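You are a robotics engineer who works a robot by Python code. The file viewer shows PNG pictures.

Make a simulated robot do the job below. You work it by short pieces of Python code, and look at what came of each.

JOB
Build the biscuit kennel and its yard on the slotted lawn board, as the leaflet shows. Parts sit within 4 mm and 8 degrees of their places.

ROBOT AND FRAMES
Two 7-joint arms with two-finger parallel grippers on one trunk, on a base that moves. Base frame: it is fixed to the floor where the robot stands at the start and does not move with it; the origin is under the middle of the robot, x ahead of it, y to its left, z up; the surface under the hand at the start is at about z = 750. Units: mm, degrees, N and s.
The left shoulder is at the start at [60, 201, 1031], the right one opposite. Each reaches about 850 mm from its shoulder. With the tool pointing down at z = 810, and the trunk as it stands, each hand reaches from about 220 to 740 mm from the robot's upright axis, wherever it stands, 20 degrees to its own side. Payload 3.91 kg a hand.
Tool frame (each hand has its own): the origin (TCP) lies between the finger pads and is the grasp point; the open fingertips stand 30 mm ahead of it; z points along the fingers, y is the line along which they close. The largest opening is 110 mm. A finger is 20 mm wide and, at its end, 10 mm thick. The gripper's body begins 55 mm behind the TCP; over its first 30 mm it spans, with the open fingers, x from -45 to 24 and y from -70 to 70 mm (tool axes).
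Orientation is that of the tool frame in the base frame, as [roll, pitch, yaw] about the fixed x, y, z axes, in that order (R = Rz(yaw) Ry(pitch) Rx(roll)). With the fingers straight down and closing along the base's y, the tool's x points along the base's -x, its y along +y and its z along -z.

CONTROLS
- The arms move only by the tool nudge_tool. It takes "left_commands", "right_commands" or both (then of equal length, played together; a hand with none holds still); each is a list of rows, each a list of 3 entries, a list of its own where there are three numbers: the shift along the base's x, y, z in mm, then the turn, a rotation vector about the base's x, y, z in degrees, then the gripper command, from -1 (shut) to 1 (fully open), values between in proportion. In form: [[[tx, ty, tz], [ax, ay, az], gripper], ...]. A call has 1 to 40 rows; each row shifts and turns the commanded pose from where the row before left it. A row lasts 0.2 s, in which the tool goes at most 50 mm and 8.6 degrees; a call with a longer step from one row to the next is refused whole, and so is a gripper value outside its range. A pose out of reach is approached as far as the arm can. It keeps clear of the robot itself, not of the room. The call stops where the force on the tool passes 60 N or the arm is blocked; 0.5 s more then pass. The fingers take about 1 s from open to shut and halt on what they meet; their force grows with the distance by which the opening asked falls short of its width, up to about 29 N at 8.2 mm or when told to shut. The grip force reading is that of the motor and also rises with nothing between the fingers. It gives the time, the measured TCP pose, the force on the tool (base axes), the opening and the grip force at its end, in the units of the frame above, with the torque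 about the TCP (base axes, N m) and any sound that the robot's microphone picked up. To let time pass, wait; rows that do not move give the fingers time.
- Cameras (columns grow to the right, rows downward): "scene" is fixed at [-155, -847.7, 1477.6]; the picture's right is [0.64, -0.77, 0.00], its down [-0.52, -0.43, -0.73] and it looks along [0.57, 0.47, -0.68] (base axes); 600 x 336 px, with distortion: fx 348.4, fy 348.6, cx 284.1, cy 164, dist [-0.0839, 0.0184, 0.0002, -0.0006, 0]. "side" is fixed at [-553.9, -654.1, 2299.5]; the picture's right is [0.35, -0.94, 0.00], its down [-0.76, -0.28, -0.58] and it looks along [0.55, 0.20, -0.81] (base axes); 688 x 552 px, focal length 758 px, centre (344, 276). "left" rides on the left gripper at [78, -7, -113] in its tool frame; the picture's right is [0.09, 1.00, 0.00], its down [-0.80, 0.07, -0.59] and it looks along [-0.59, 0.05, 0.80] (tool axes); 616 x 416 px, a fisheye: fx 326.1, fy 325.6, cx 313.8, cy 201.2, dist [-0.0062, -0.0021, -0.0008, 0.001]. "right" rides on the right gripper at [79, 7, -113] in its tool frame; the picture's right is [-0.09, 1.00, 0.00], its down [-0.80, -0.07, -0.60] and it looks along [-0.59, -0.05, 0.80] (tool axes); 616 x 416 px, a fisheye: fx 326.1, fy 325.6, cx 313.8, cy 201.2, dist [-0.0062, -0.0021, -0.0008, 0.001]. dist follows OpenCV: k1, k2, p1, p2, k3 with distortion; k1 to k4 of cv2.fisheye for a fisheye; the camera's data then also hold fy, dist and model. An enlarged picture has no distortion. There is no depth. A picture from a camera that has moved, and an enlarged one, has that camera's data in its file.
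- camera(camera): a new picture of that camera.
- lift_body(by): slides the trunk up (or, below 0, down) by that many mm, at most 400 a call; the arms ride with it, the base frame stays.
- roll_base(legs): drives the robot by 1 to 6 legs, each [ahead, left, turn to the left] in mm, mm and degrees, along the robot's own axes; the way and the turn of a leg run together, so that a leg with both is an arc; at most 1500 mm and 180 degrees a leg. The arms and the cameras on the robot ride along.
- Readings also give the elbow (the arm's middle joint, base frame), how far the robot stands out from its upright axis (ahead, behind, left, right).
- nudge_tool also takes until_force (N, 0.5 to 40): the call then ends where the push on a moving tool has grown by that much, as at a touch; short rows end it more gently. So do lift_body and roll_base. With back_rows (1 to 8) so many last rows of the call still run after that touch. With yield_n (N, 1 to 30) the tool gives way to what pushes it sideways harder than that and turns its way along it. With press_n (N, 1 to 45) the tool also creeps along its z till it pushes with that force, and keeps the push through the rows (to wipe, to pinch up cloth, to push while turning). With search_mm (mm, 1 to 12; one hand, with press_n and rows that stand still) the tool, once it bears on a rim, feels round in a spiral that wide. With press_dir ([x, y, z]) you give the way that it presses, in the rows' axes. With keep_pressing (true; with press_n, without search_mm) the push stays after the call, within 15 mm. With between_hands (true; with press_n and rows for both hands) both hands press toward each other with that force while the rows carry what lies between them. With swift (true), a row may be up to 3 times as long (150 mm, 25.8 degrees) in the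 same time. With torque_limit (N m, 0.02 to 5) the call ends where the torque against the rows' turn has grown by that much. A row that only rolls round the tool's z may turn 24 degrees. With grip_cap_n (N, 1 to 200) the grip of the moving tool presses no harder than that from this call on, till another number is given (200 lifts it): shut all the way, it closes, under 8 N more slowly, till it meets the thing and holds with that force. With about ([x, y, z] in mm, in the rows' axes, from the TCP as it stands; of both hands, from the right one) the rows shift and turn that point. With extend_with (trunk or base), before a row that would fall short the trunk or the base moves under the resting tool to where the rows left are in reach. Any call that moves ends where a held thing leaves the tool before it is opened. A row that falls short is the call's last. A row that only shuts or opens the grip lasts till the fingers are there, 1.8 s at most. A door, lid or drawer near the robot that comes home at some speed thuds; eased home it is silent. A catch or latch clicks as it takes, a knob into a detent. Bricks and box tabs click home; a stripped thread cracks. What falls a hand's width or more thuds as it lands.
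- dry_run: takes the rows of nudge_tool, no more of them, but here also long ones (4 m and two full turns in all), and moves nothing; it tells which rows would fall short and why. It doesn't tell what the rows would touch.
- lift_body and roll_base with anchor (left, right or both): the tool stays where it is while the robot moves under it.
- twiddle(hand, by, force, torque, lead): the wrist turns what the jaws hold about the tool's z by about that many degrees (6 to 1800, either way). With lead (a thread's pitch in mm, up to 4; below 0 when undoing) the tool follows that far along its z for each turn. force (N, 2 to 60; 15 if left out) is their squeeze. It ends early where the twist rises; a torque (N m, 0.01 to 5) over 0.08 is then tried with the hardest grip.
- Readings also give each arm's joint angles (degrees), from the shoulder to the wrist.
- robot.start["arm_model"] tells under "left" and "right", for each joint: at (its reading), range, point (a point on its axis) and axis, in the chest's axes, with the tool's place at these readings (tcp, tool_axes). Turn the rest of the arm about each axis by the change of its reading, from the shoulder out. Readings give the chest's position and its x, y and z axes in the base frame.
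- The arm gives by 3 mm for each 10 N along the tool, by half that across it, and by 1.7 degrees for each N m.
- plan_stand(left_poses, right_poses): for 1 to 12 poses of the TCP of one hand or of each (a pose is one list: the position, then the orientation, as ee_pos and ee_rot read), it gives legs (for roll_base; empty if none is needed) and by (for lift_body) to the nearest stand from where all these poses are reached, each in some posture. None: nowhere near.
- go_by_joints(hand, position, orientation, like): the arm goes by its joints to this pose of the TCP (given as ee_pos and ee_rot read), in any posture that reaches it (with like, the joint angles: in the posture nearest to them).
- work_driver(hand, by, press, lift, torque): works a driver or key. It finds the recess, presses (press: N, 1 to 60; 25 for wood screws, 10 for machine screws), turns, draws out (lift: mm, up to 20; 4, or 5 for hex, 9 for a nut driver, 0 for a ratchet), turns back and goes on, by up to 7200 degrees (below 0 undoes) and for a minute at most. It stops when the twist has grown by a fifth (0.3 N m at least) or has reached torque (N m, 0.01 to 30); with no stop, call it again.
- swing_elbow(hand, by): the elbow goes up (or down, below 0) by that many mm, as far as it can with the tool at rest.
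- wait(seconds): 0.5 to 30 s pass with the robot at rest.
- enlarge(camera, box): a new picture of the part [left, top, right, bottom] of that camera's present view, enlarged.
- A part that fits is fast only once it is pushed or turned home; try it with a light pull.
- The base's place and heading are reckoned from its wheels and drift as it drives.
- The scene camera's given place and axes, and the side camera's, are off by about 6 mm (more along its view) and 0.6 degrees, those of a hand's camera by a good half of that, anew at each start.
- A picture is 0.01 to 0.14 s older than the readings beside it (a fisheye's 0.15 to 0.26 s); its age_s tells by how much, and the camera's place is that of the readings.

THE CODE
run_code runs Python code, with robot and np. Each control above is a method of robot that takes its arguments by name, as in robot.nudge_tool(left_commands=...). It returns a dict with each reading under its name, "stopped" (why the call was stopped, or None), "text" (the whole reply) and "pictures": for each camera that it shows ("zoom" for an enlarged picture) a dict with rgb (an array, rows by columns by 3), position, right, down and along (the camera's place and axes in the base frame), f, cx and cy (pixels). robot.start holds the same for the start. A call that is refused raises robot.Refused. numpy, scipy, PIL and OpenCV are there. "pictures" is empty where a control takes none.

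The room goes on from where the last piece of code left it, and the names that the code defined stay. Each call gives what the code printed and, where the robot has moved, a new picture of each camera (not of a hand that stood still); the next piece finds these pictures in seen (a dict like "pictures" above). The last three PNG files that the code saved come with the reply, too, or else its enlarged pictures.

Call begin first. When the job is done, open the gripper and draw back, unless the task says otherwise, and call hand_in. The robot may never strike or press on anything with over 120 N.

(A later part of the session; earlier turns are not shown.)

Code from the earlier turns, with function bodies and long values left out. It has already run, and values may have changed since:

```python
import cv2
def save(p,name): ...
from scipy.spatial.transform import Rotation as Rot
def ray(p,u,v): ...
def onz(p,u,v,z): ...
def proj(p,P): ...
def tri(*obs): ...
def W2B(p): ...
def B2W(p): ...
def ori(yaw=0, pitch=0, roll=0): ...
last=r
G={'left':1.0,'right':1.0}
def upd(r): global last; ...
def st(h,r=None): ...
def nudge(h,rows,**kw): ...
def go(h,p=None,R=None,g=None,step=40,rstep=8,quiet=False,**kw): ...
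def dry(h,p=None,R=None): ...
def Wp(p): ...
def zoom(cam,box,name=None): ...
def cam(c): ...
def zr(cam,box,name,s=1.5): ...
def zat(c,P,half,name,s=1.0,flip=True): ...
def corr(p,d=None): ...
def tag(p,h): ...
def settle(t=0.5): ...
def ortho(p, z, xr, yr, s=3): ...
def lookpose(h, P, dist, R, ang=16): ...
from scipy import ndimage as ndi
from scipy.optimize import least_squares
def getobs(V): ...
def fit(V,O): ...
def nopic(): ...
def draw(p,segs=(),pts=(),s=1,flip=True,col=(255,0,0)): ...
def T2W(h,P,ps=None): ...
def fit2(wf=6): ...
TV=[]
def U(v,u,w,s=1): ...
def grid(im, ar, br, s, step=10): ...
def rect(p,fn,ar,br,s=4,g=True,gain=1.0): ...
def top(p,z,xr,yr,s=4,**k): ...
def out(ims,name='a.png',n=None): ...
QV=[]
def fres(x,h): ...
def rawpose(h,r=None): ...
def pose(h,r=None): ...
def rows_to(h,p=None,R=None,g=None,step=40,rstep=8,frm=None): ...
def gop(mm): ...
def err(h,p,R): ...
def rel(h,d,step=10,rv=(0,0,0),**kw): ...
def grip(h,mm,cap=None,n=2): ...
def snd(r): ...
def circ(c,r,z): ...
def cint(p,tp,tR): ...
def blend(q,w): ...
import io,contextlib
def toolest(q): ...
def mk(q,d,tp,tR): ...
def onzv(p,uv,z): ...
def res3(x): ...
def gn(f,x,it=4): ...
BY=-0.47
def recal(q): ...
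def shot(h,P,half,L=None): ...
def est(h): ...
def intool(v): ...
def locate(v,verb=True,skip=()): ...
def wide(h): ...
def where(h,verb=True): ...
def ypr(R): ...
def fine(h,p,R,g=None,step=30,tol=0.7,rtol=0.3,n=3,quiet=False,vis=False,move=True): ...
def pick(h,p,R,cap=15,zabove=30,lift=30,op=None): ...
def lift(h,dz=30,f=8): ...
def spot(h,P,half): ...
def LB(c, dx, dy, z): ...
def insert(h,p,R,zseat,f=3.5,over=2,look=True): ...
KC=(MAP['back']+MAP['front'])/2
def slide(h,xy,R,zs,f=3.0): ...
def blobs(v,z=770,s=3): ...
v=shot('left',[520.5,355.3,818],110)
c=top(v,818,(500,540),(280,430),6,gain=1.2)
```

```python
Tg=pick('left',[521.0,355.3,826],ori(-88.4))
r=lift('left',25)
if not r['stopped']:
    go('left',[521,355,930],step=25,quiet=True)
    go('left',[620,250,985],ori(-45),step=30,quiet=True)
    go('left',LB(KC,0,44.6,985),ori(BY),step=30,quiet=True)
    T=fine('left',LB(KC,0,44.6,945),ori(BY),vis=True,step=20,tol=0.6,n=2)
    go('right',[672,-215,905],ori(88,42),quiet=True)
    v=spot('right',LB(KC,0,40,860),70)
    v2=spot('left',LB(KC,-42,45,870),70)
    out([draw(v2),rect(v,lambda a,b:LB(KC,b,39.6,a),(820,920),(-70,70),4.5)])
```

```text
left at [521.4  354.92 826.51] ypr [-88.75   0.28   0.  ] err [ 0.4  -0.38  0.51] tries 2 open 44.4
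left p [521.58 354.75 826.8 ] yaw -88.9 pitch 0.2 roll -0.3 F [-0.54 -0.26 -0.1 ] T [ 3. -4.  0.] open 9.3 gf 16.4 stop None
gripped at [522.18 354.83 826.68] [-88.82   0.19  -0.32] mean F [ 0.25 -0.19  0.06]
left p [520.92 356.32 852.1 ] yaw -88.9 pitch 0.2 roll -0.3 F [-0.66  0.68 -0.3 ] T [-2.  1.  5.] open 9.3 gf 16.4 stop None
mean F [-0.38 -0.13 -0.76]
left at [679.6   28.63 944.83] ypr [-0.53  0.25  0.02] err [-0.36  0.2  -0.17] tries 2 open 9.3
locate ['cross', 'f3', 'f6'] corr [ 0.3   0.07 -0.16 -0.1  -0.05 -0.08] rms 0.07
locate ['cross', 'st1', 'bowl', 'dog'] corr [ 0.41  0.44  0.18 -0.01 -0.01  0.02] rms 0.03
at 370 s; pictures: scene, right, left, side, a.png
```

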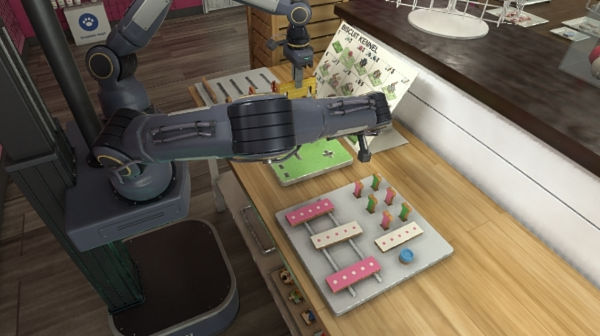

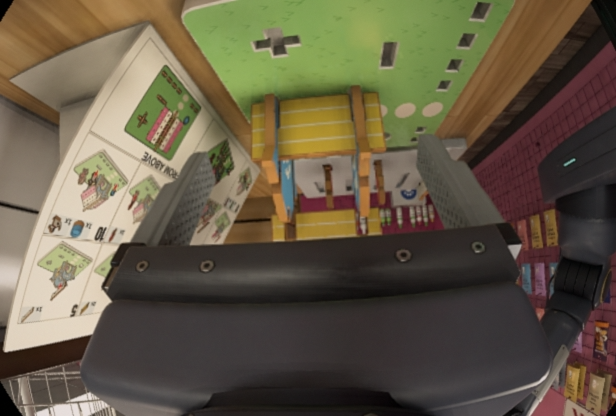

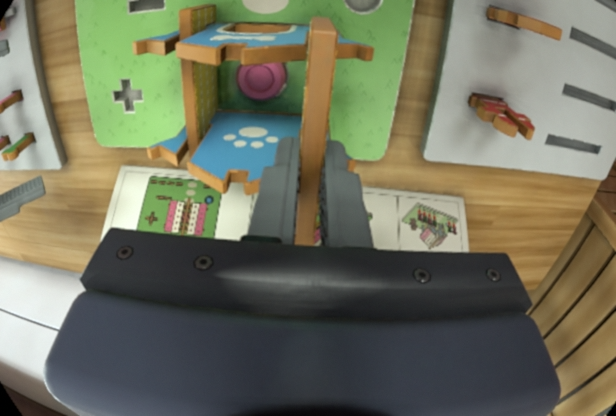

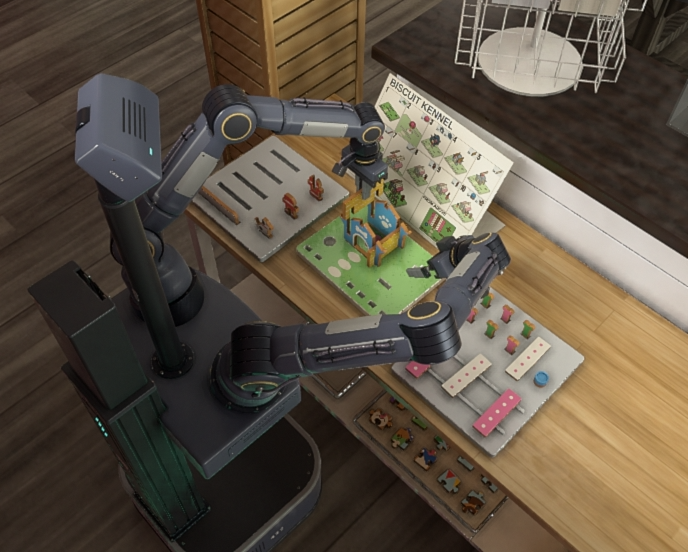

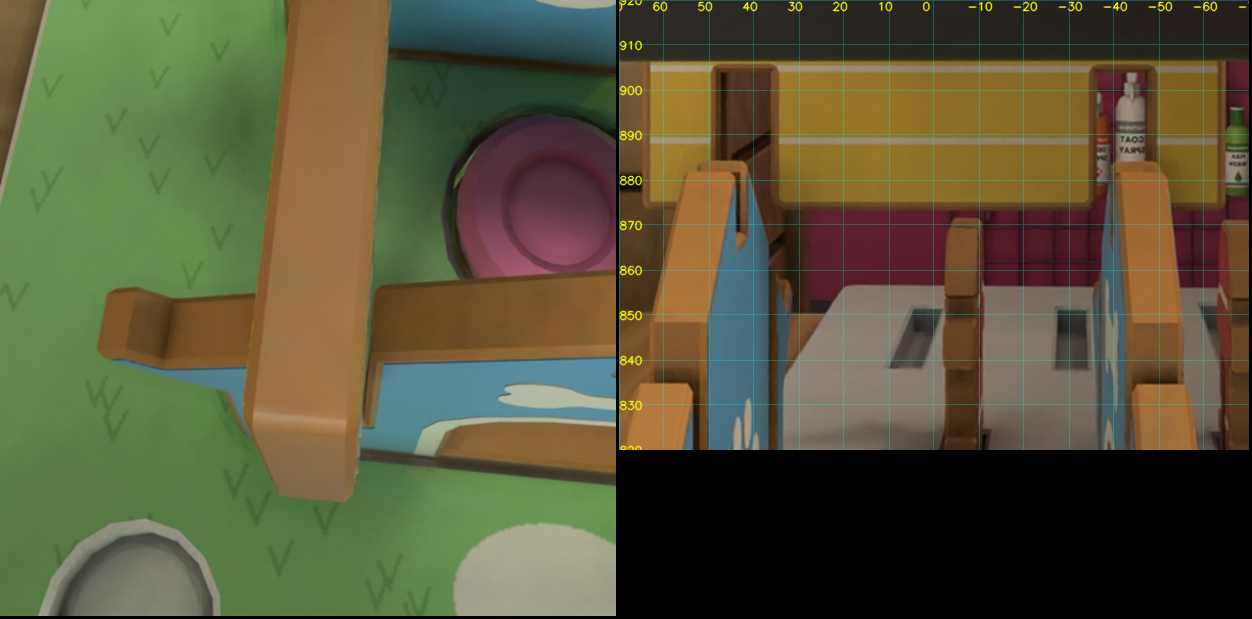

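```python
T=slide('left',LB(KC,0,44.6,0),ori(BY),[914,895,872,852,840])
v=spot('left',LB(KC,-42,45,830),80)
out([draw(v)])
```

```text
z 914 now [681.31  31.   913.82] dxy [1.35 2.57] [-0.51 -0.02 -0.45] F [-0.16 -0.15 -0.52]
locate: too few 1
z 895 now [679.49  27.91 894.74] dxy [-0.48 -0.52] [-0.6   0.09  0.11] F [-0.27 -0.14 -0.95]
locate: too few 1
locate: too few 1
z 872 now [680.01  29.15 871.91] dxy [0.05 0.73] [-0.05  0.03  0.19] F [ 0.37 -0.31 -0.86]
locate: too few 1
locate: too few 1
z 852 now [681.19  28.8  852.29] dxy [1.23 0.37] [-0.56 -0.19 -0.11] F [-0.33 -0.63 -0.64]
locate: too few 1
STOPPED: stopped in row 5 (left hand): the force on the tool changed by as much as was asked; the commanded pose now lies on the row's line, as far along as the tool got
locate: too few 1
z 840 now [678.14  27.33 844.21] dxy [-1.82 -1.09] [-0.52 -0.16 -0.16] F [-0.17  1.26 -0.53]
locate: too few 1
at 389 s; pictures: scene, left, side, a.png
```

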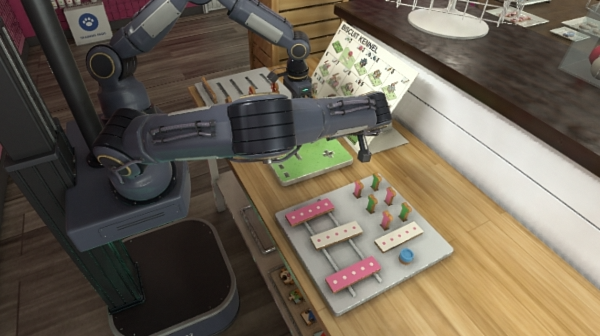

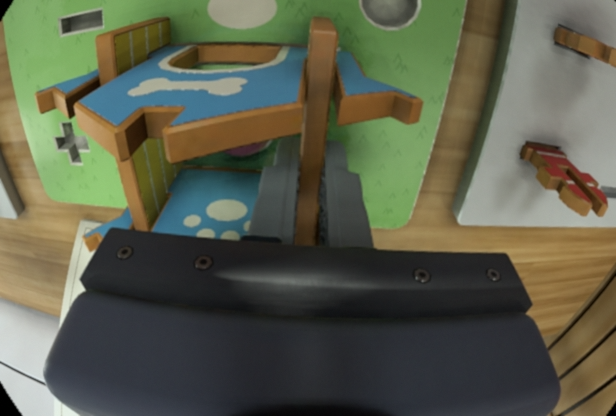

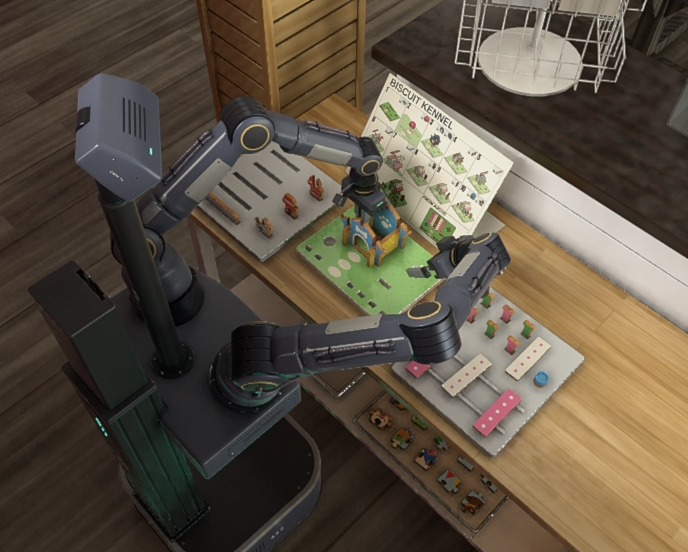

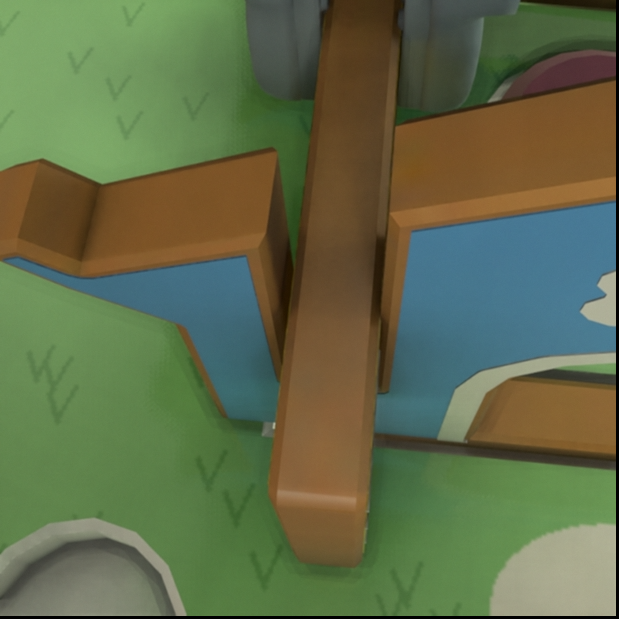

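```python
grip('left',28,n=4); r=rel('left',[0,0,85],step=8,until_force=4)
go('left',[660,60,985],quiet=True)
go('left',[440,355,900],ori(0,15),g=1,quiet=True); settle()
v1=shot('left',[465,354,785],150)
go('left',[466,354,900],ori(-88.4),g=gop(44),quiet=True); settle()
v2=shot('left',[466,354,795],130)
TVc=[recal(t) for t in TV]
out([draw(v1),draw(v2)])
```

```text
at 402 s; pictures: scene, left, side, a.png
```

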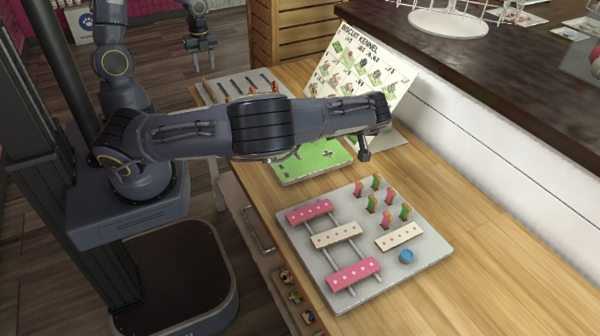

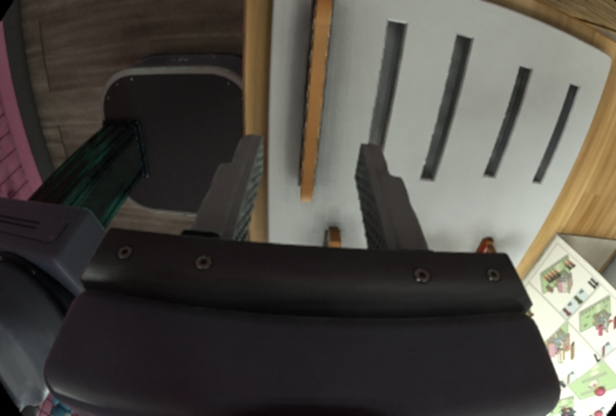

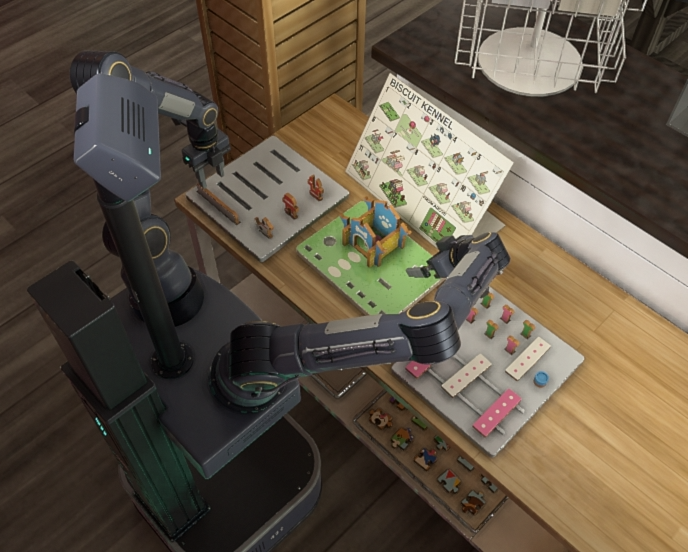

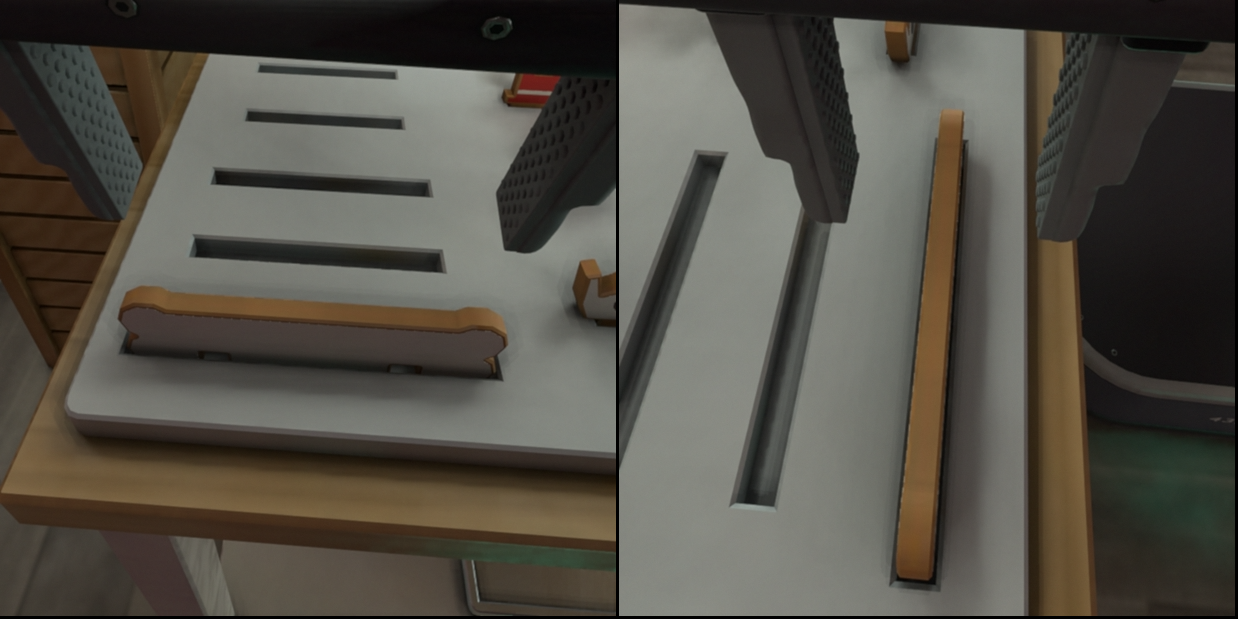

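```python
def TB(c,dx,dy,z,yaw=1.6):
    a=np.radians(yaw); return (c[0]+dx*np.cos(a)-dy*np.sin(a), c[1]+dx*np.sin(a)+dy*np.cos(a), z)
RC=(465.8,353.7)
a=rect(v1,lambda a,b:TB(RC,-5,b,a),(750,810),(-90,90),6,gain=1.3)
b=rect(v2,lambda a,b:TB(RC,a,b,794),(-15,15),(-90,90),6,gain=1.3)
out([a,b],n=1)
```

```text
at 402 s; pictures: a.png
```

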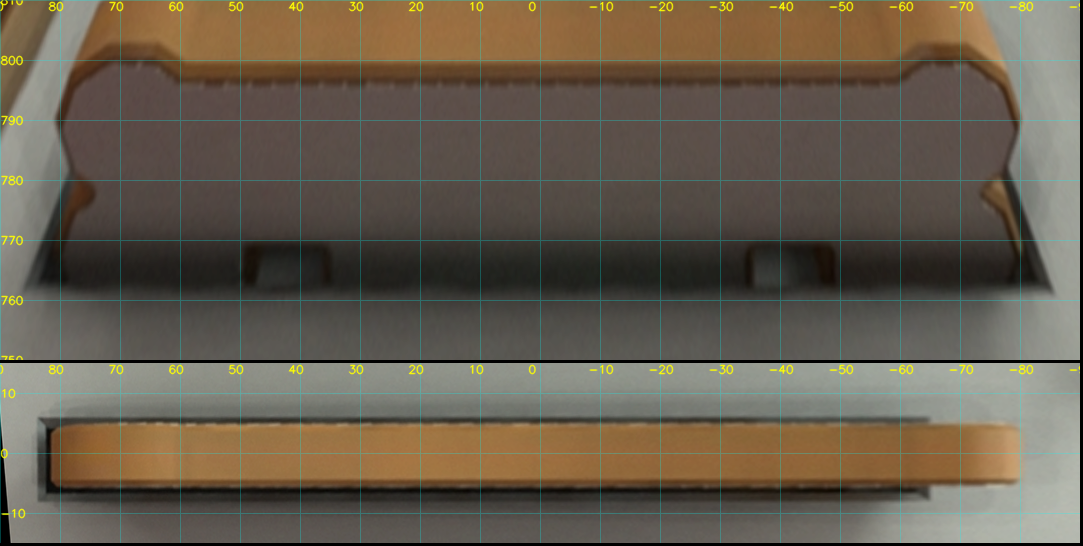

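```python
Tg=pick('left',[465.8,353.7,805],ori(-88.4))
r=lift('left',25)
if not r['stopped']:
    go('left',[480,353,930],step=25,quiet=True)
    go('left',[600,250,985],ori(-45),step=30,quiet=True)
    go('left',LB(KC,0,-0.4,985),ori(BY),step=30,quiet=True)
    T=fine('left',LB(KC,0,-0.4,940),ori(BY),vis=True,step=20,tol=0.6,n=2)
    go('right',[672,-225,935],ori(88,42),quiet=True)
    v=spot('right',LB(KC,0,-5,890),100)
    v2=spot('left',LB(KC,-42,0,890),70)
    out([draw(v2),rect(v,lambda a,b:LB(KC,b,-5.4,a),(840,940),(-85,85),4.5)])
```

```text
left at [466.23 354.1  805.34] ypr [-88.35   0.25  -0.03] err [0.43 0.4  0.34] tries 1 open 43.8
left p [466.19 353.1  806.  ] yaw -88.3 pitch 0.2 roll -0.3 F [0.09 0.49 1.4 ] T [-3. -1.  0.] open 9.2 gf 15.7 stop None
gripped at [466.06 354.13 805.7 ] [-88.25   0.21  -0.38] mean F [-0.54  0.42  1.7 ]
left p [465.16 352.93 829.7 ] yaw -88.3 pitch 0.2 roll -0.3 F [-0.31  0.41 -0.3 ] T [ 0.  2. -1.] open 9.2 gf 15.0 stop None
mean F [-0.04 -0.06 -0.98]
left at [679.81 -16.38 939.95] ypr [-0.32 -0.01 -0.01] err [ 0.22  0.19 -0.05] tries 2 open 9.2
locate ['cross', 'f3', 'f4'] corr [ 0.61 -0.4  -0.65 -0.03 -0.03 -0.03] rms 0.04
locate ['cross', 'bowl', 'dog'] corr [ 0.11  0.06  0.06  0.    0.   -0.03] rms 0.01
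at 424 s; pictures: scene, right, left, side, a.png
```

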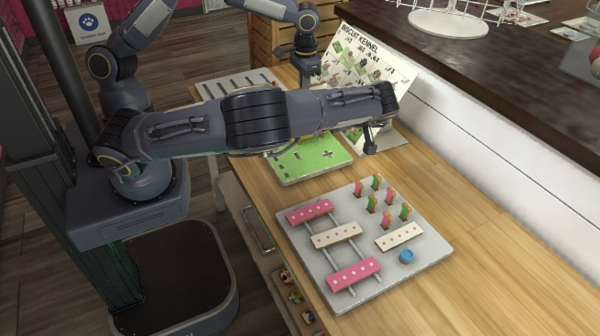

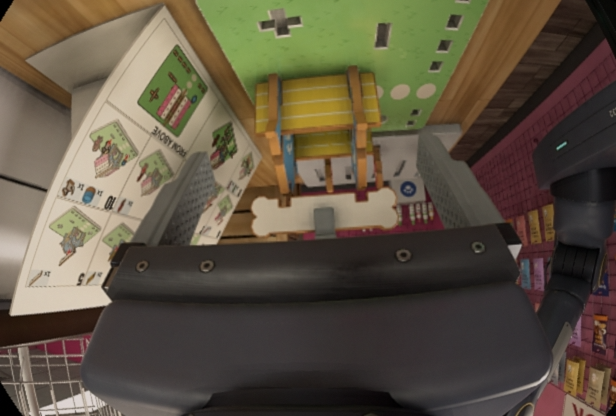

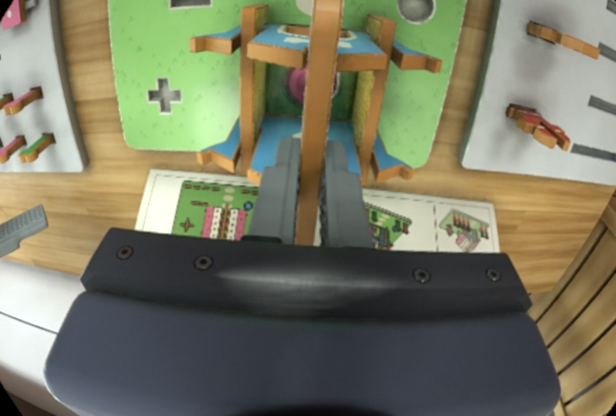

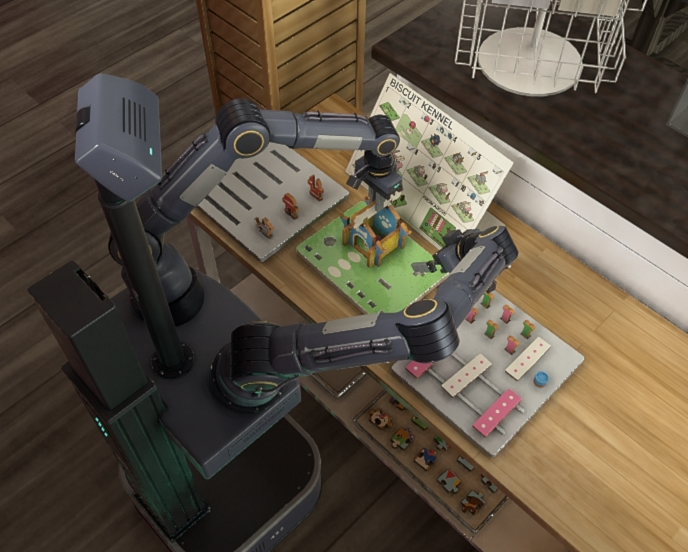

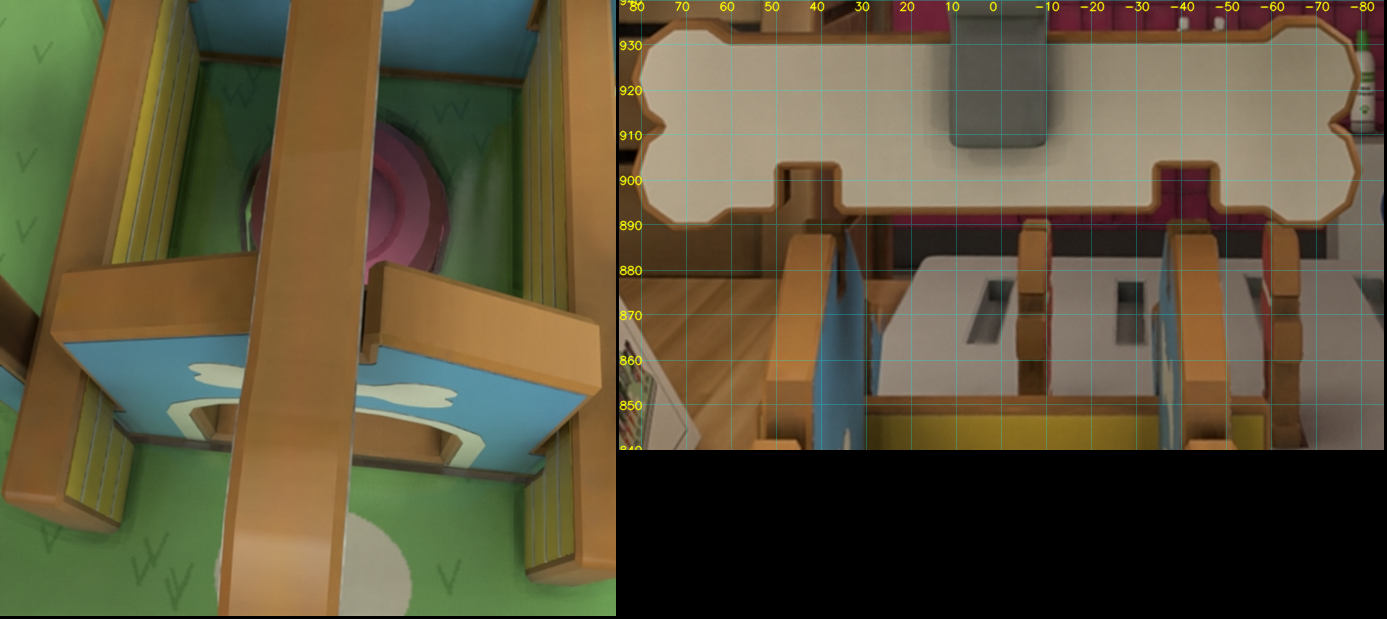

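```python
T=slide('left',LB(KC,-1.0,-0.5,0),ori(BY),[930,918,907])
v=spot('right',LB(KC,0,-5,880),100)
out([rect(v,lambda a,b:LB(KC,b,-5.4,a),(840,920),(-85,85),4.5)])
```

```text
z 930 now [677.67 -17.28 930.62] dxy [-0.92 -0.62] [-0.81  0.03  0.15] F [-0.2  -0.27 -0.69]
z 918 now [679.32 -16.9  916.9 ] dxy [ 0.73 -0.23] [-0.57 -0.03 -0.19] F [ 0.08 -0.36 -0.46]
STOPPED: stopped in row 4 (left hand): the force on the tool changed by as much as was asked; the commanded pose now lies on the row's line, as far along as the tool got
z 907 now [677.65 -17.31 912.24] dxy [-0.94 -0.64] [-0.55  0.06 -0.1 ] F [ 0.02  0.1  -0.26]
locate ['cross', 'f3', 'f4', 'f5'] corr [ 0.62 -0.23 -0.76 -0.06 -0.03 -0.03] rms 0.05
at 434 s; pictures: scene, left, side, a.png
```

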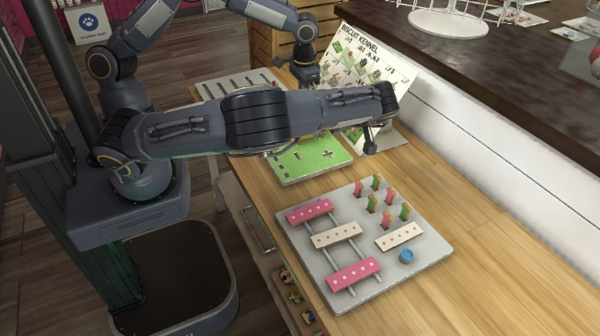

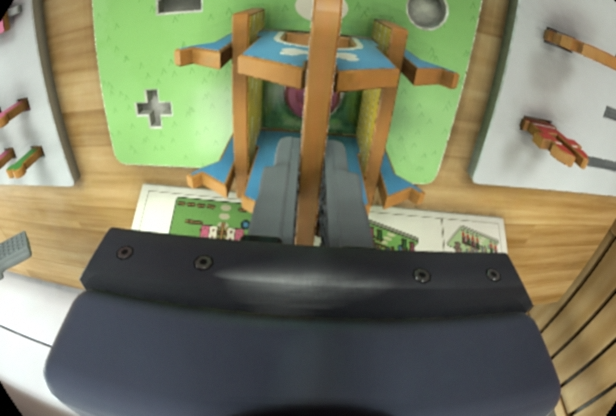

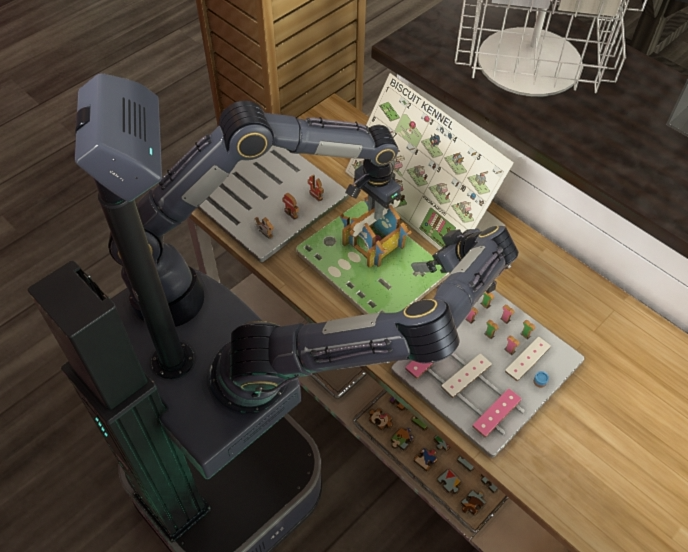

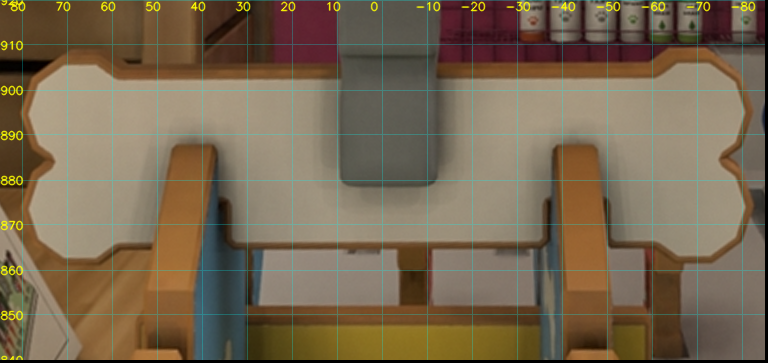

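```python
r=rel('left',[0.5,0.3,-4],step=1.5,until_force=4); T=where('left')['T']; print(T[0])
grip('left',28,n=4); r=rel('left',[0,0,50],step=8,until_force=4)
go('left',[640,0,990],quiet=True)
go('right',[600,-350,960],ori(45,20),quiet=True)
go('left',[520,-9,880],ori(0,42),g=1)
v=spot('left',LB(KC,-47,0,850),125)
out([rect(v,lambda a,b:LB(KC,-47,b,a),(760,920),(-95,95),6,gain=1.2)])
```

```text
STOPPED: stopped in row 3 (left hand): the force on the tool changed by as much as was asked; the commanded pose now lies on the row's line, as far along as the tool got
locate ['cross', 'bowl', 'dog'] corr [-0.51 -0.86 -0.07 -0.    0.01  0.02] rms 0.03
[678.36 -16.94 912.32]
["left joints allow a turn about the tool's z of: [90.0, -210.0]"]
left p [519.51  -4.41 879.8 ] yaw 0.1 pitch 42.0 roll -0.1 F [-0.53  0.41  0.7 ] T [ 0. -1. -3.] open 110.0 gf 0.0 stop None
locate ['cross', 'st1', 'bowl', 'st2', 'st3', 'f1', 'f3', 'f4'] corr [-0.81  0.03 -0.16  0.03  0.02  0.1 ] rms 0.18
at 445 s; pictures: scene, right, left, side, a.png
```

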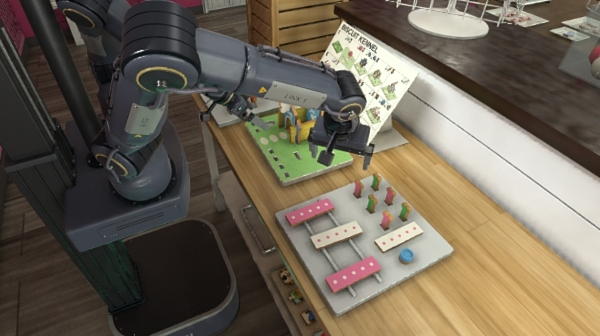

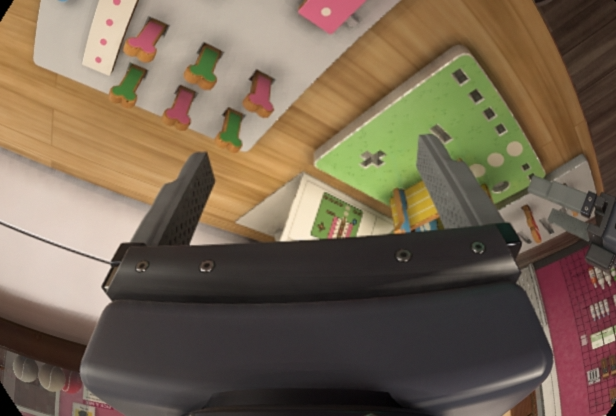

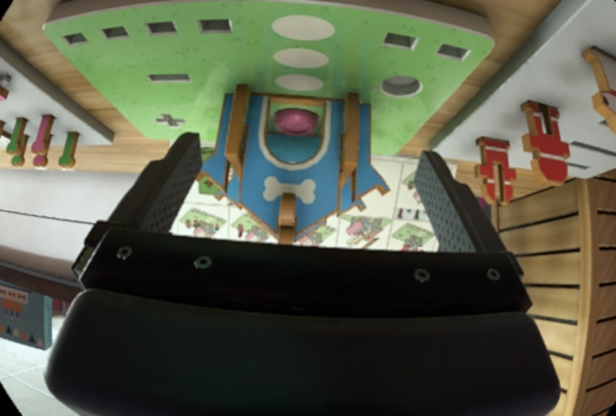

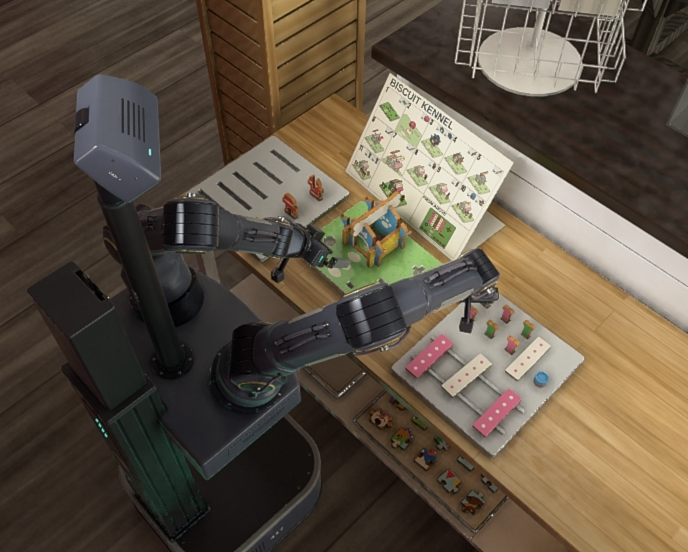

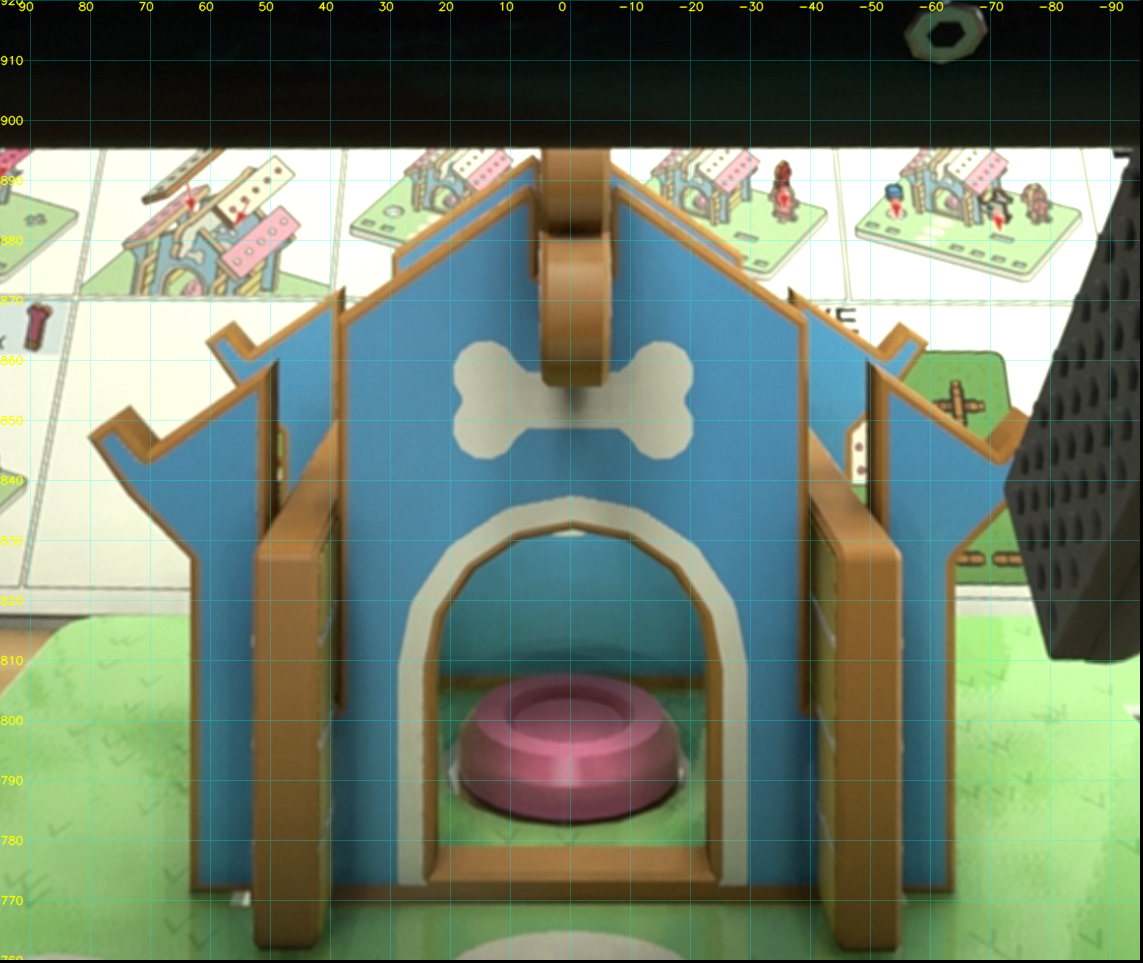

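```python
QC=[recal(q) for q in QV]
def dots(v,fn,ar=(-58,58),br=(-11,11),s=6):
    im=rect(v,fn,ar,br,s,g=False).astype(float)
    g=cv2.GaussianBlur(im[...,1]/(im[...,0]+10),(0,0),1); m=np.median(g); dv=np.abs(g-m)
    lab,n=ndi.label(dv>0.16); o=[]
    for i in range(1,n+1):
        ii,jj=np.nonzero(lab==i); a=len(ii)/s/s
        if 30<a<65 and np.ptp(ii)/s<10 and np.ptp(jj)/s<10: o.append([ar[1]-(ii.mean()+.5)/s,br[1]-(jj.mean()+.5)/s])
    return np.array(o)
PL={'P1':((534,-343.5),1.8,784.5),'W1':((558.5,-435),-2.2,784.5),'P2':((538.7,-541),1.5,784.5),'W2':((698.5,-501),1.7,776.5)}
for k,(c,yw,z) in PL.items():
    obs={i:[] for i in range(5)}
    for v in QC:
        fn=lambda a,b:TB(c,a,b,z,yw)
        for a,b in dots(v,fn):
            obs[int(round(a/24))+2].append((v,*proj(v,fn(a,b))[0]))
    P={i:tri(*o)[0] for i,o in obs.items() if len(o)>=2}
    print(k,{i:(np.round(p,1).tolist(),len(obs[i])) for i,p in P.items()})
SA=np.radians(35)
def roof(s,u,n,x=0,yc=-0.4):
    return np.array(LB(KC,x,yc+s*(69.5-u*np.cos(SA)+n*np.sin(SA)),844.3+u*np.sin(SA)+n*np.cos(SA)))
def rori(s,a=35): return ori(BY,0,-s*a)
go('left',[470,60,900],ori(-10,40),quiet=True)
dry('right',roof(-1,18,36),rori(-1))
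go('left',[450,330,1000],ori(0,10),quiet=True)
dry('right',roof(1,18,36),rori(1)); dry('right',roof(1,18,70),rori(1))
```

```text
P1 {0: ([486.8, -344.7, 785.6], 2), 1: ([510.8, -344.1, 785.6], 2), 2: ([534.7, -343.4, 785.5], 2), 3: ([558.7, -342.7, 785.5], 2), 4: ([582.6, -342.0, 785.6], 2)}
W1 {0: ([511.1, -432.3, 785.9], 3), 1: ([535.0, -433.3, 785.9], 3), 2: ([558.9, -434.4, 785.9], 3), 3: ([582.8, -435.4, 785.9], 3), 4: ([606.7, -436.5, 785.9], 3)}
P2 {0: ([490.8, -540.7, 786.0], 2), 1: ([514.8, -540.1, 786.0], 2), 2: ([538.7, -539.6, 786.1], 2), 3: ([562.5, -539.1, 786.2], 2), 4: ([586.4, -538.5, 786.2], 2)}
W2 {0: ([650.0, -501.5, 778.1], 2), 1: ([674.3, -500.6, 777.2], 3), 2: ([698.3, -500.0, 777.7], 4), 3: ([722.3, -499.4, 777.8], 4), 4: ([746.7, -498.7, 777.4], 3)}
every row is in reach
every row is in reach
every row is in reach
at 449 s; pictures: scene, left, side
```

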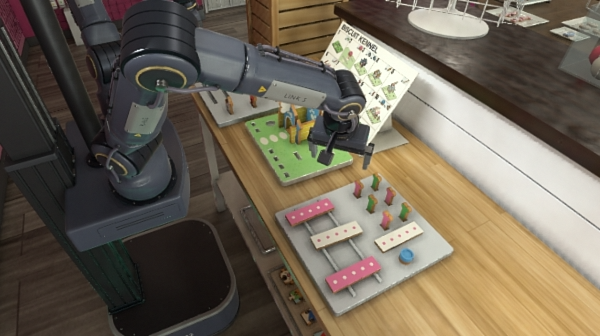

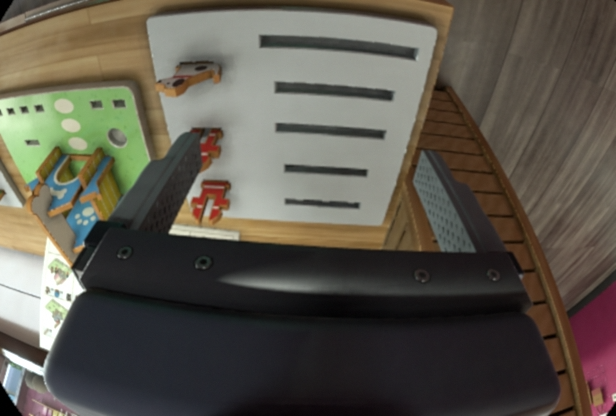

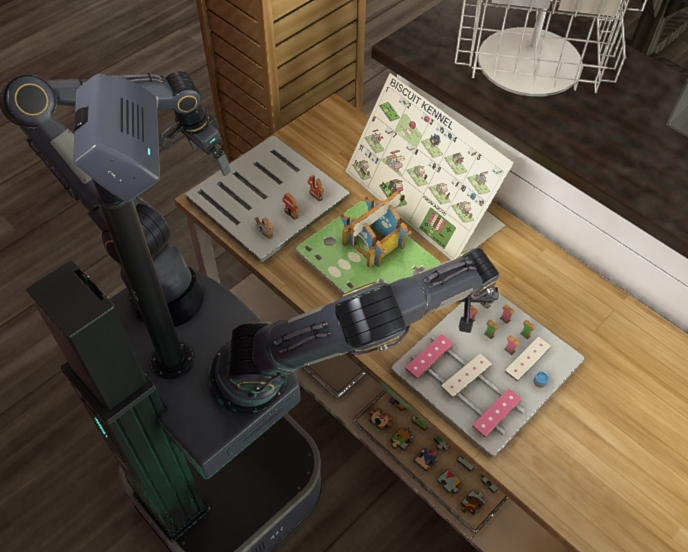

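```python
def plankfit(v,c,yw,z,free_z=True):
    # dots -> centre, yaw, pitch of the dot line (frame of v)
    fn=lambda a,b:TB(c,a,b,z,yw); dd=dots(v,fn)
    idx=np.round(dd[:,0]/24); uv=np.array([proj(v,fn(a,b))[0] for a,b in dd])
    def P(x): 
        d=np.array([np.cos(np.radians(x[3])),np.sin(np.radians(x[3])),np.radians(x[4])]); return x[:3]+np.outer(idx*24,d)
    s=least_squares(lambda x:np.r_[(proj(v,P(x))-uv).ravel()/0.3,(x[2]-z)/1.5,x[4]/0.5],np.array([c[0],c[1],z,yw,0.]),x_scale=[1,1,1,.3,.3])
    print('dots',idx,'centre',s.x[:3],'yaw %.2f slope %.2f'%tuple(s.x[3:]),'rms px %.2f'%(s.fun[:-2].std()*.3)); return s.x
go('right',[535,-343.4,930],ori(1.6),g=gop(56),quiet=True)
T=fine('right',[534.7,-343.4,845],ori(1.6),n=1)
v=shot('right',[534.7,-343.4,786],115); x=plankfit(v,(534.7,-343.4),1.6,785.7)
out([draw(v)])
```

```text
right at [ 534.49 -342.79  844.21] ypr [ 1.69 -0.23 -0.28] err [-0.21  0.61 -0.79] tries 1 open 55.5
dots [ 2.  1.  0. -1. -2.] centre [ 535.26 -342.15  785.17] yaw 1.60 slope -0.03 rms px 0.03
at 455 s; pictures: scene, right, side, a.png
```

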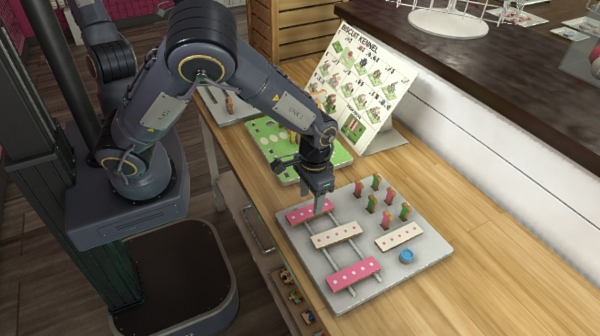

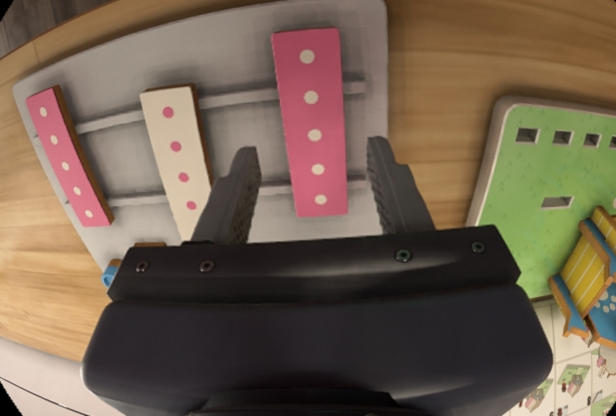

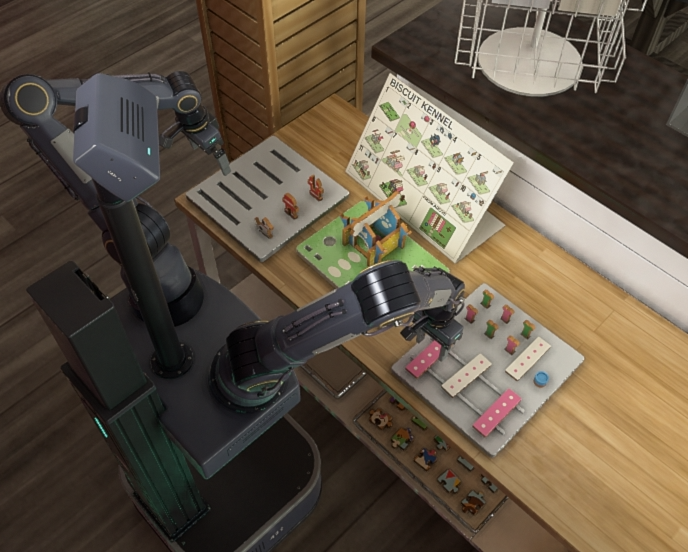

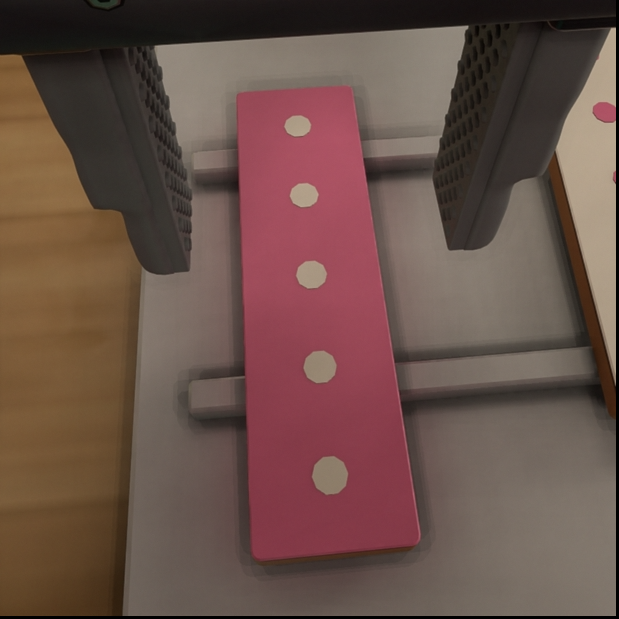

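```python
def plank_tool(h,z,c=(0,0),yw=0,verb=True):
    settle(); v=intool(shot(h,T2W(h,[c[0]+8,c[1],z]),125))
    with contextlib.redirect_stdout(io.StringIO()):
        x=plankfit(v,c,yw,z); x=plankfit(v,x[:2],x[3],x[2])
    if verb: print('plank in tool',x)
    return x,v
def servo_plank(h,zt,z0,tol=0.4,n=4):
    for i in range(n):
        x,v=plank_tool(h,z0); tR=pose(h)[1]
        e=x[:3]-[0,0,zt]
        if abs(e[0])<1 and abs(e[1])<0.8 and abs(e[2])<tol and abs(x[3])<0.6: break
        r=rel(h,tR@e,step=5,rv=tR@[0,0,x[3]],**({'until_force':4} if e[2]>3 else {}))
        if r['stopped']: st(h); break
        z0=zt
    return x
x=servo_plank('right',38,59,tol=2); x=servo_plank('right',25,38)
grip('right',0,cap=12,n=1); x,v=plank_tool('right',25); st('right')
r=lift('right',20); xh,v=plank_tool('right',25)
out([draw(v)])
```

```text
plank in tool [-1.02  0.89 58.96  0.1   0.19]
plank in tool [-0.74 -1.64 38.85  0.1   0.2 ]
plank in tool [ 0.42  0.88 37.35  0.1   0.2 ]
plank in tool [-0.18 -0.83 37.99  0.1   0.19]
plank in tool [ 0.28  0.14 38.41  0.1   0.2 ]
plank in tool [-0.29 -0.74 23.38 -0.42  0.2 ]
plank in tool [ 0.55  1.2  25.35  0.1   0.12]
plank in tool [-0.33 -1.4  24.88  0.08  0.16]
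plank in tool [-0.42 -0.13 25.16  0.01  0.08]
right p [ 536.12 -342.32  810.9 ] yaw 1.6 pitch -0.1 roll 0.0 F [-0.35  0.72  1.5 ] T [ 1. -6.  3.] open 35.2 gf 11.0 stop None
right p [ 534.25 -341.68  830.5 ] yaw 1.6 pitch -0.1 roll 0.0 F [-0.36 -0.4  -0.8 ] T [1. 0. 2.] open 35.2 gf 10.6 stop None
mean F [ 0.08 -0.28 -0.27]
plank in tool [-0.41 -0.16 25.15  0.03  0.07]
at 470 s; pictures: scene, right, side, a.png
```

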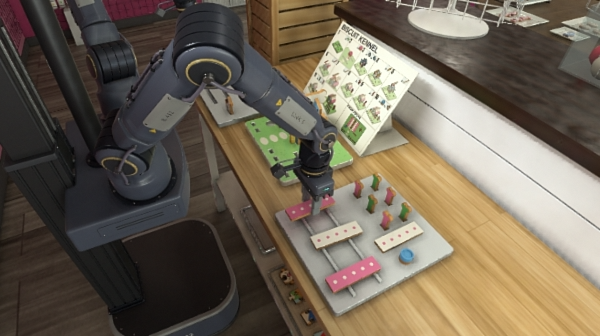

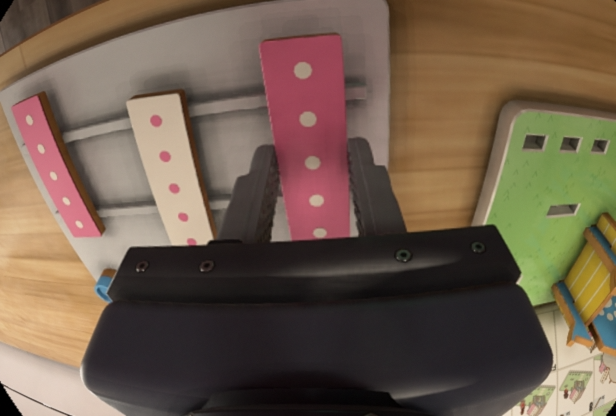

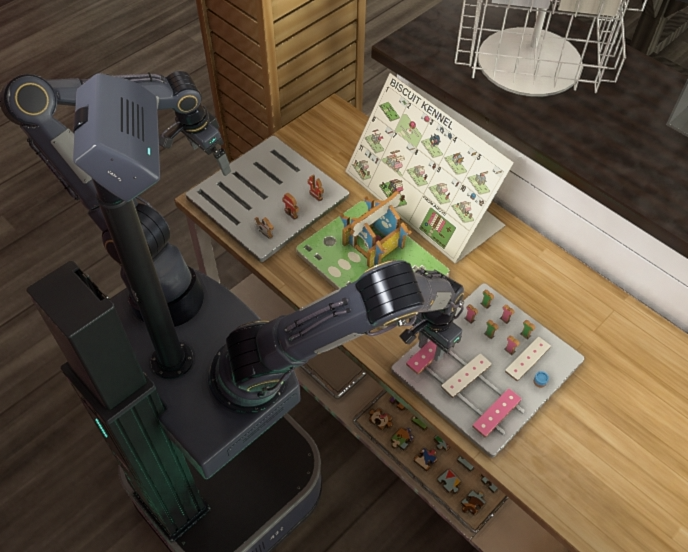

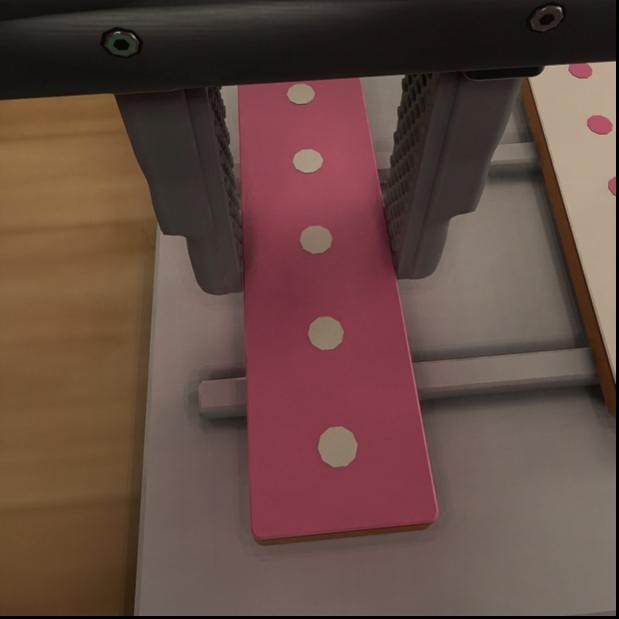

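```python
def fine(h,p,R,g=None,step=30,tol=0.7,rtol=0.35,n=3,quiet=False,vis=False,move=True):
    if move:
        r=go(h,p,R,g,step=step,quiet=True)
        if r['stopped']: st(h); return None
    for i in range(n+1):
        T=where(h,False)['T'] if vis else est(h)
        e=np.array(p)-T[0]; er=Rot.from_matrix(R@T[1].T).as_rotvec(degrees=True)
        if (np.abs(e).max()<tol and np.abs(er).max()<rtol) or i==n: break
        if np.linalg.norm(e)>12: print('far off',e); break
        k=np.where(np.abs(e)>2,0.8,0.55)
        nudge(h,[[W2B(e*k).tolist(),W2B(er*0.6).tolist(),G[h]]])
    if not quiet: print(h,'at',T[0],'ypr',ypr(T[1]),'err',-e,'tries',i,'open',last[h+'_opening'])
    return T
TH=10.0
def ppose(s,u,n,xh,a=35,x=0):
    # TCP pose that puts the held plank's underside centre at roof (u,n)
    R=rori(s,a); return roof(s,u,n,x)-R@np.array([xh[0],xh[1],xh[2]+TH]),R
go('right',[560,-320,940],ori(0),step=25,quiet=True)
p,R=ppose(-1,22,45,xh); go('right',[660,-180,945],rori(-1,20),step=25,quiet=True); go('right',p,R,step=20,quiet=True)
p,R=ppose(-1,21,14,xh); T=fine('right',p,R,vis=True,step=10)
go('left',[480,60,920],ori(0,35),quiet=True); go('left',[505,-50,885],ori(0,42))
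def front(h,s,x=-63,half=75,zr=(825,915),sc=7,yr=None):
    v=spot(h,LB(KC,x,s*45,870),half)
    yr=yr or ((-100,10) if s<0 else (-10,100))
    return rect(v,lambda a,b:LB(KC,x,b,a),zr,yr,sc,gain=1.15),v
a,v=front('left',-1); out([a])
```

```text
locate: too few 1
locate: too few 1
locate: too few 1
locate: too few 1
right at [678.78 -97.34 897.15] ypr [-0.1   0.26 35.08] err [ 0.26 -0.41  0.46] tries 3 open 35.2
["left joints allow a turn about the tool's z of: [310.0, -120.0]"]
left p [509.13 -49.97 885.2 ] yaw -0.5 pitch 42.2 roll -0.1 F [ 1.03 -0.05  0.  ] T [ 1. -0. -2.] open 110.0 gf 0.1 stop None
locate ['cross', 'st1', 'st2', 'st3', 'f3', 'f4', 'f5', 'f6'] corr [-1.13 -0.59  0.01  0.1  -0.08  0.07] rms 0.14
at 485 s; pictures: scene, right, left, side, a.png
```

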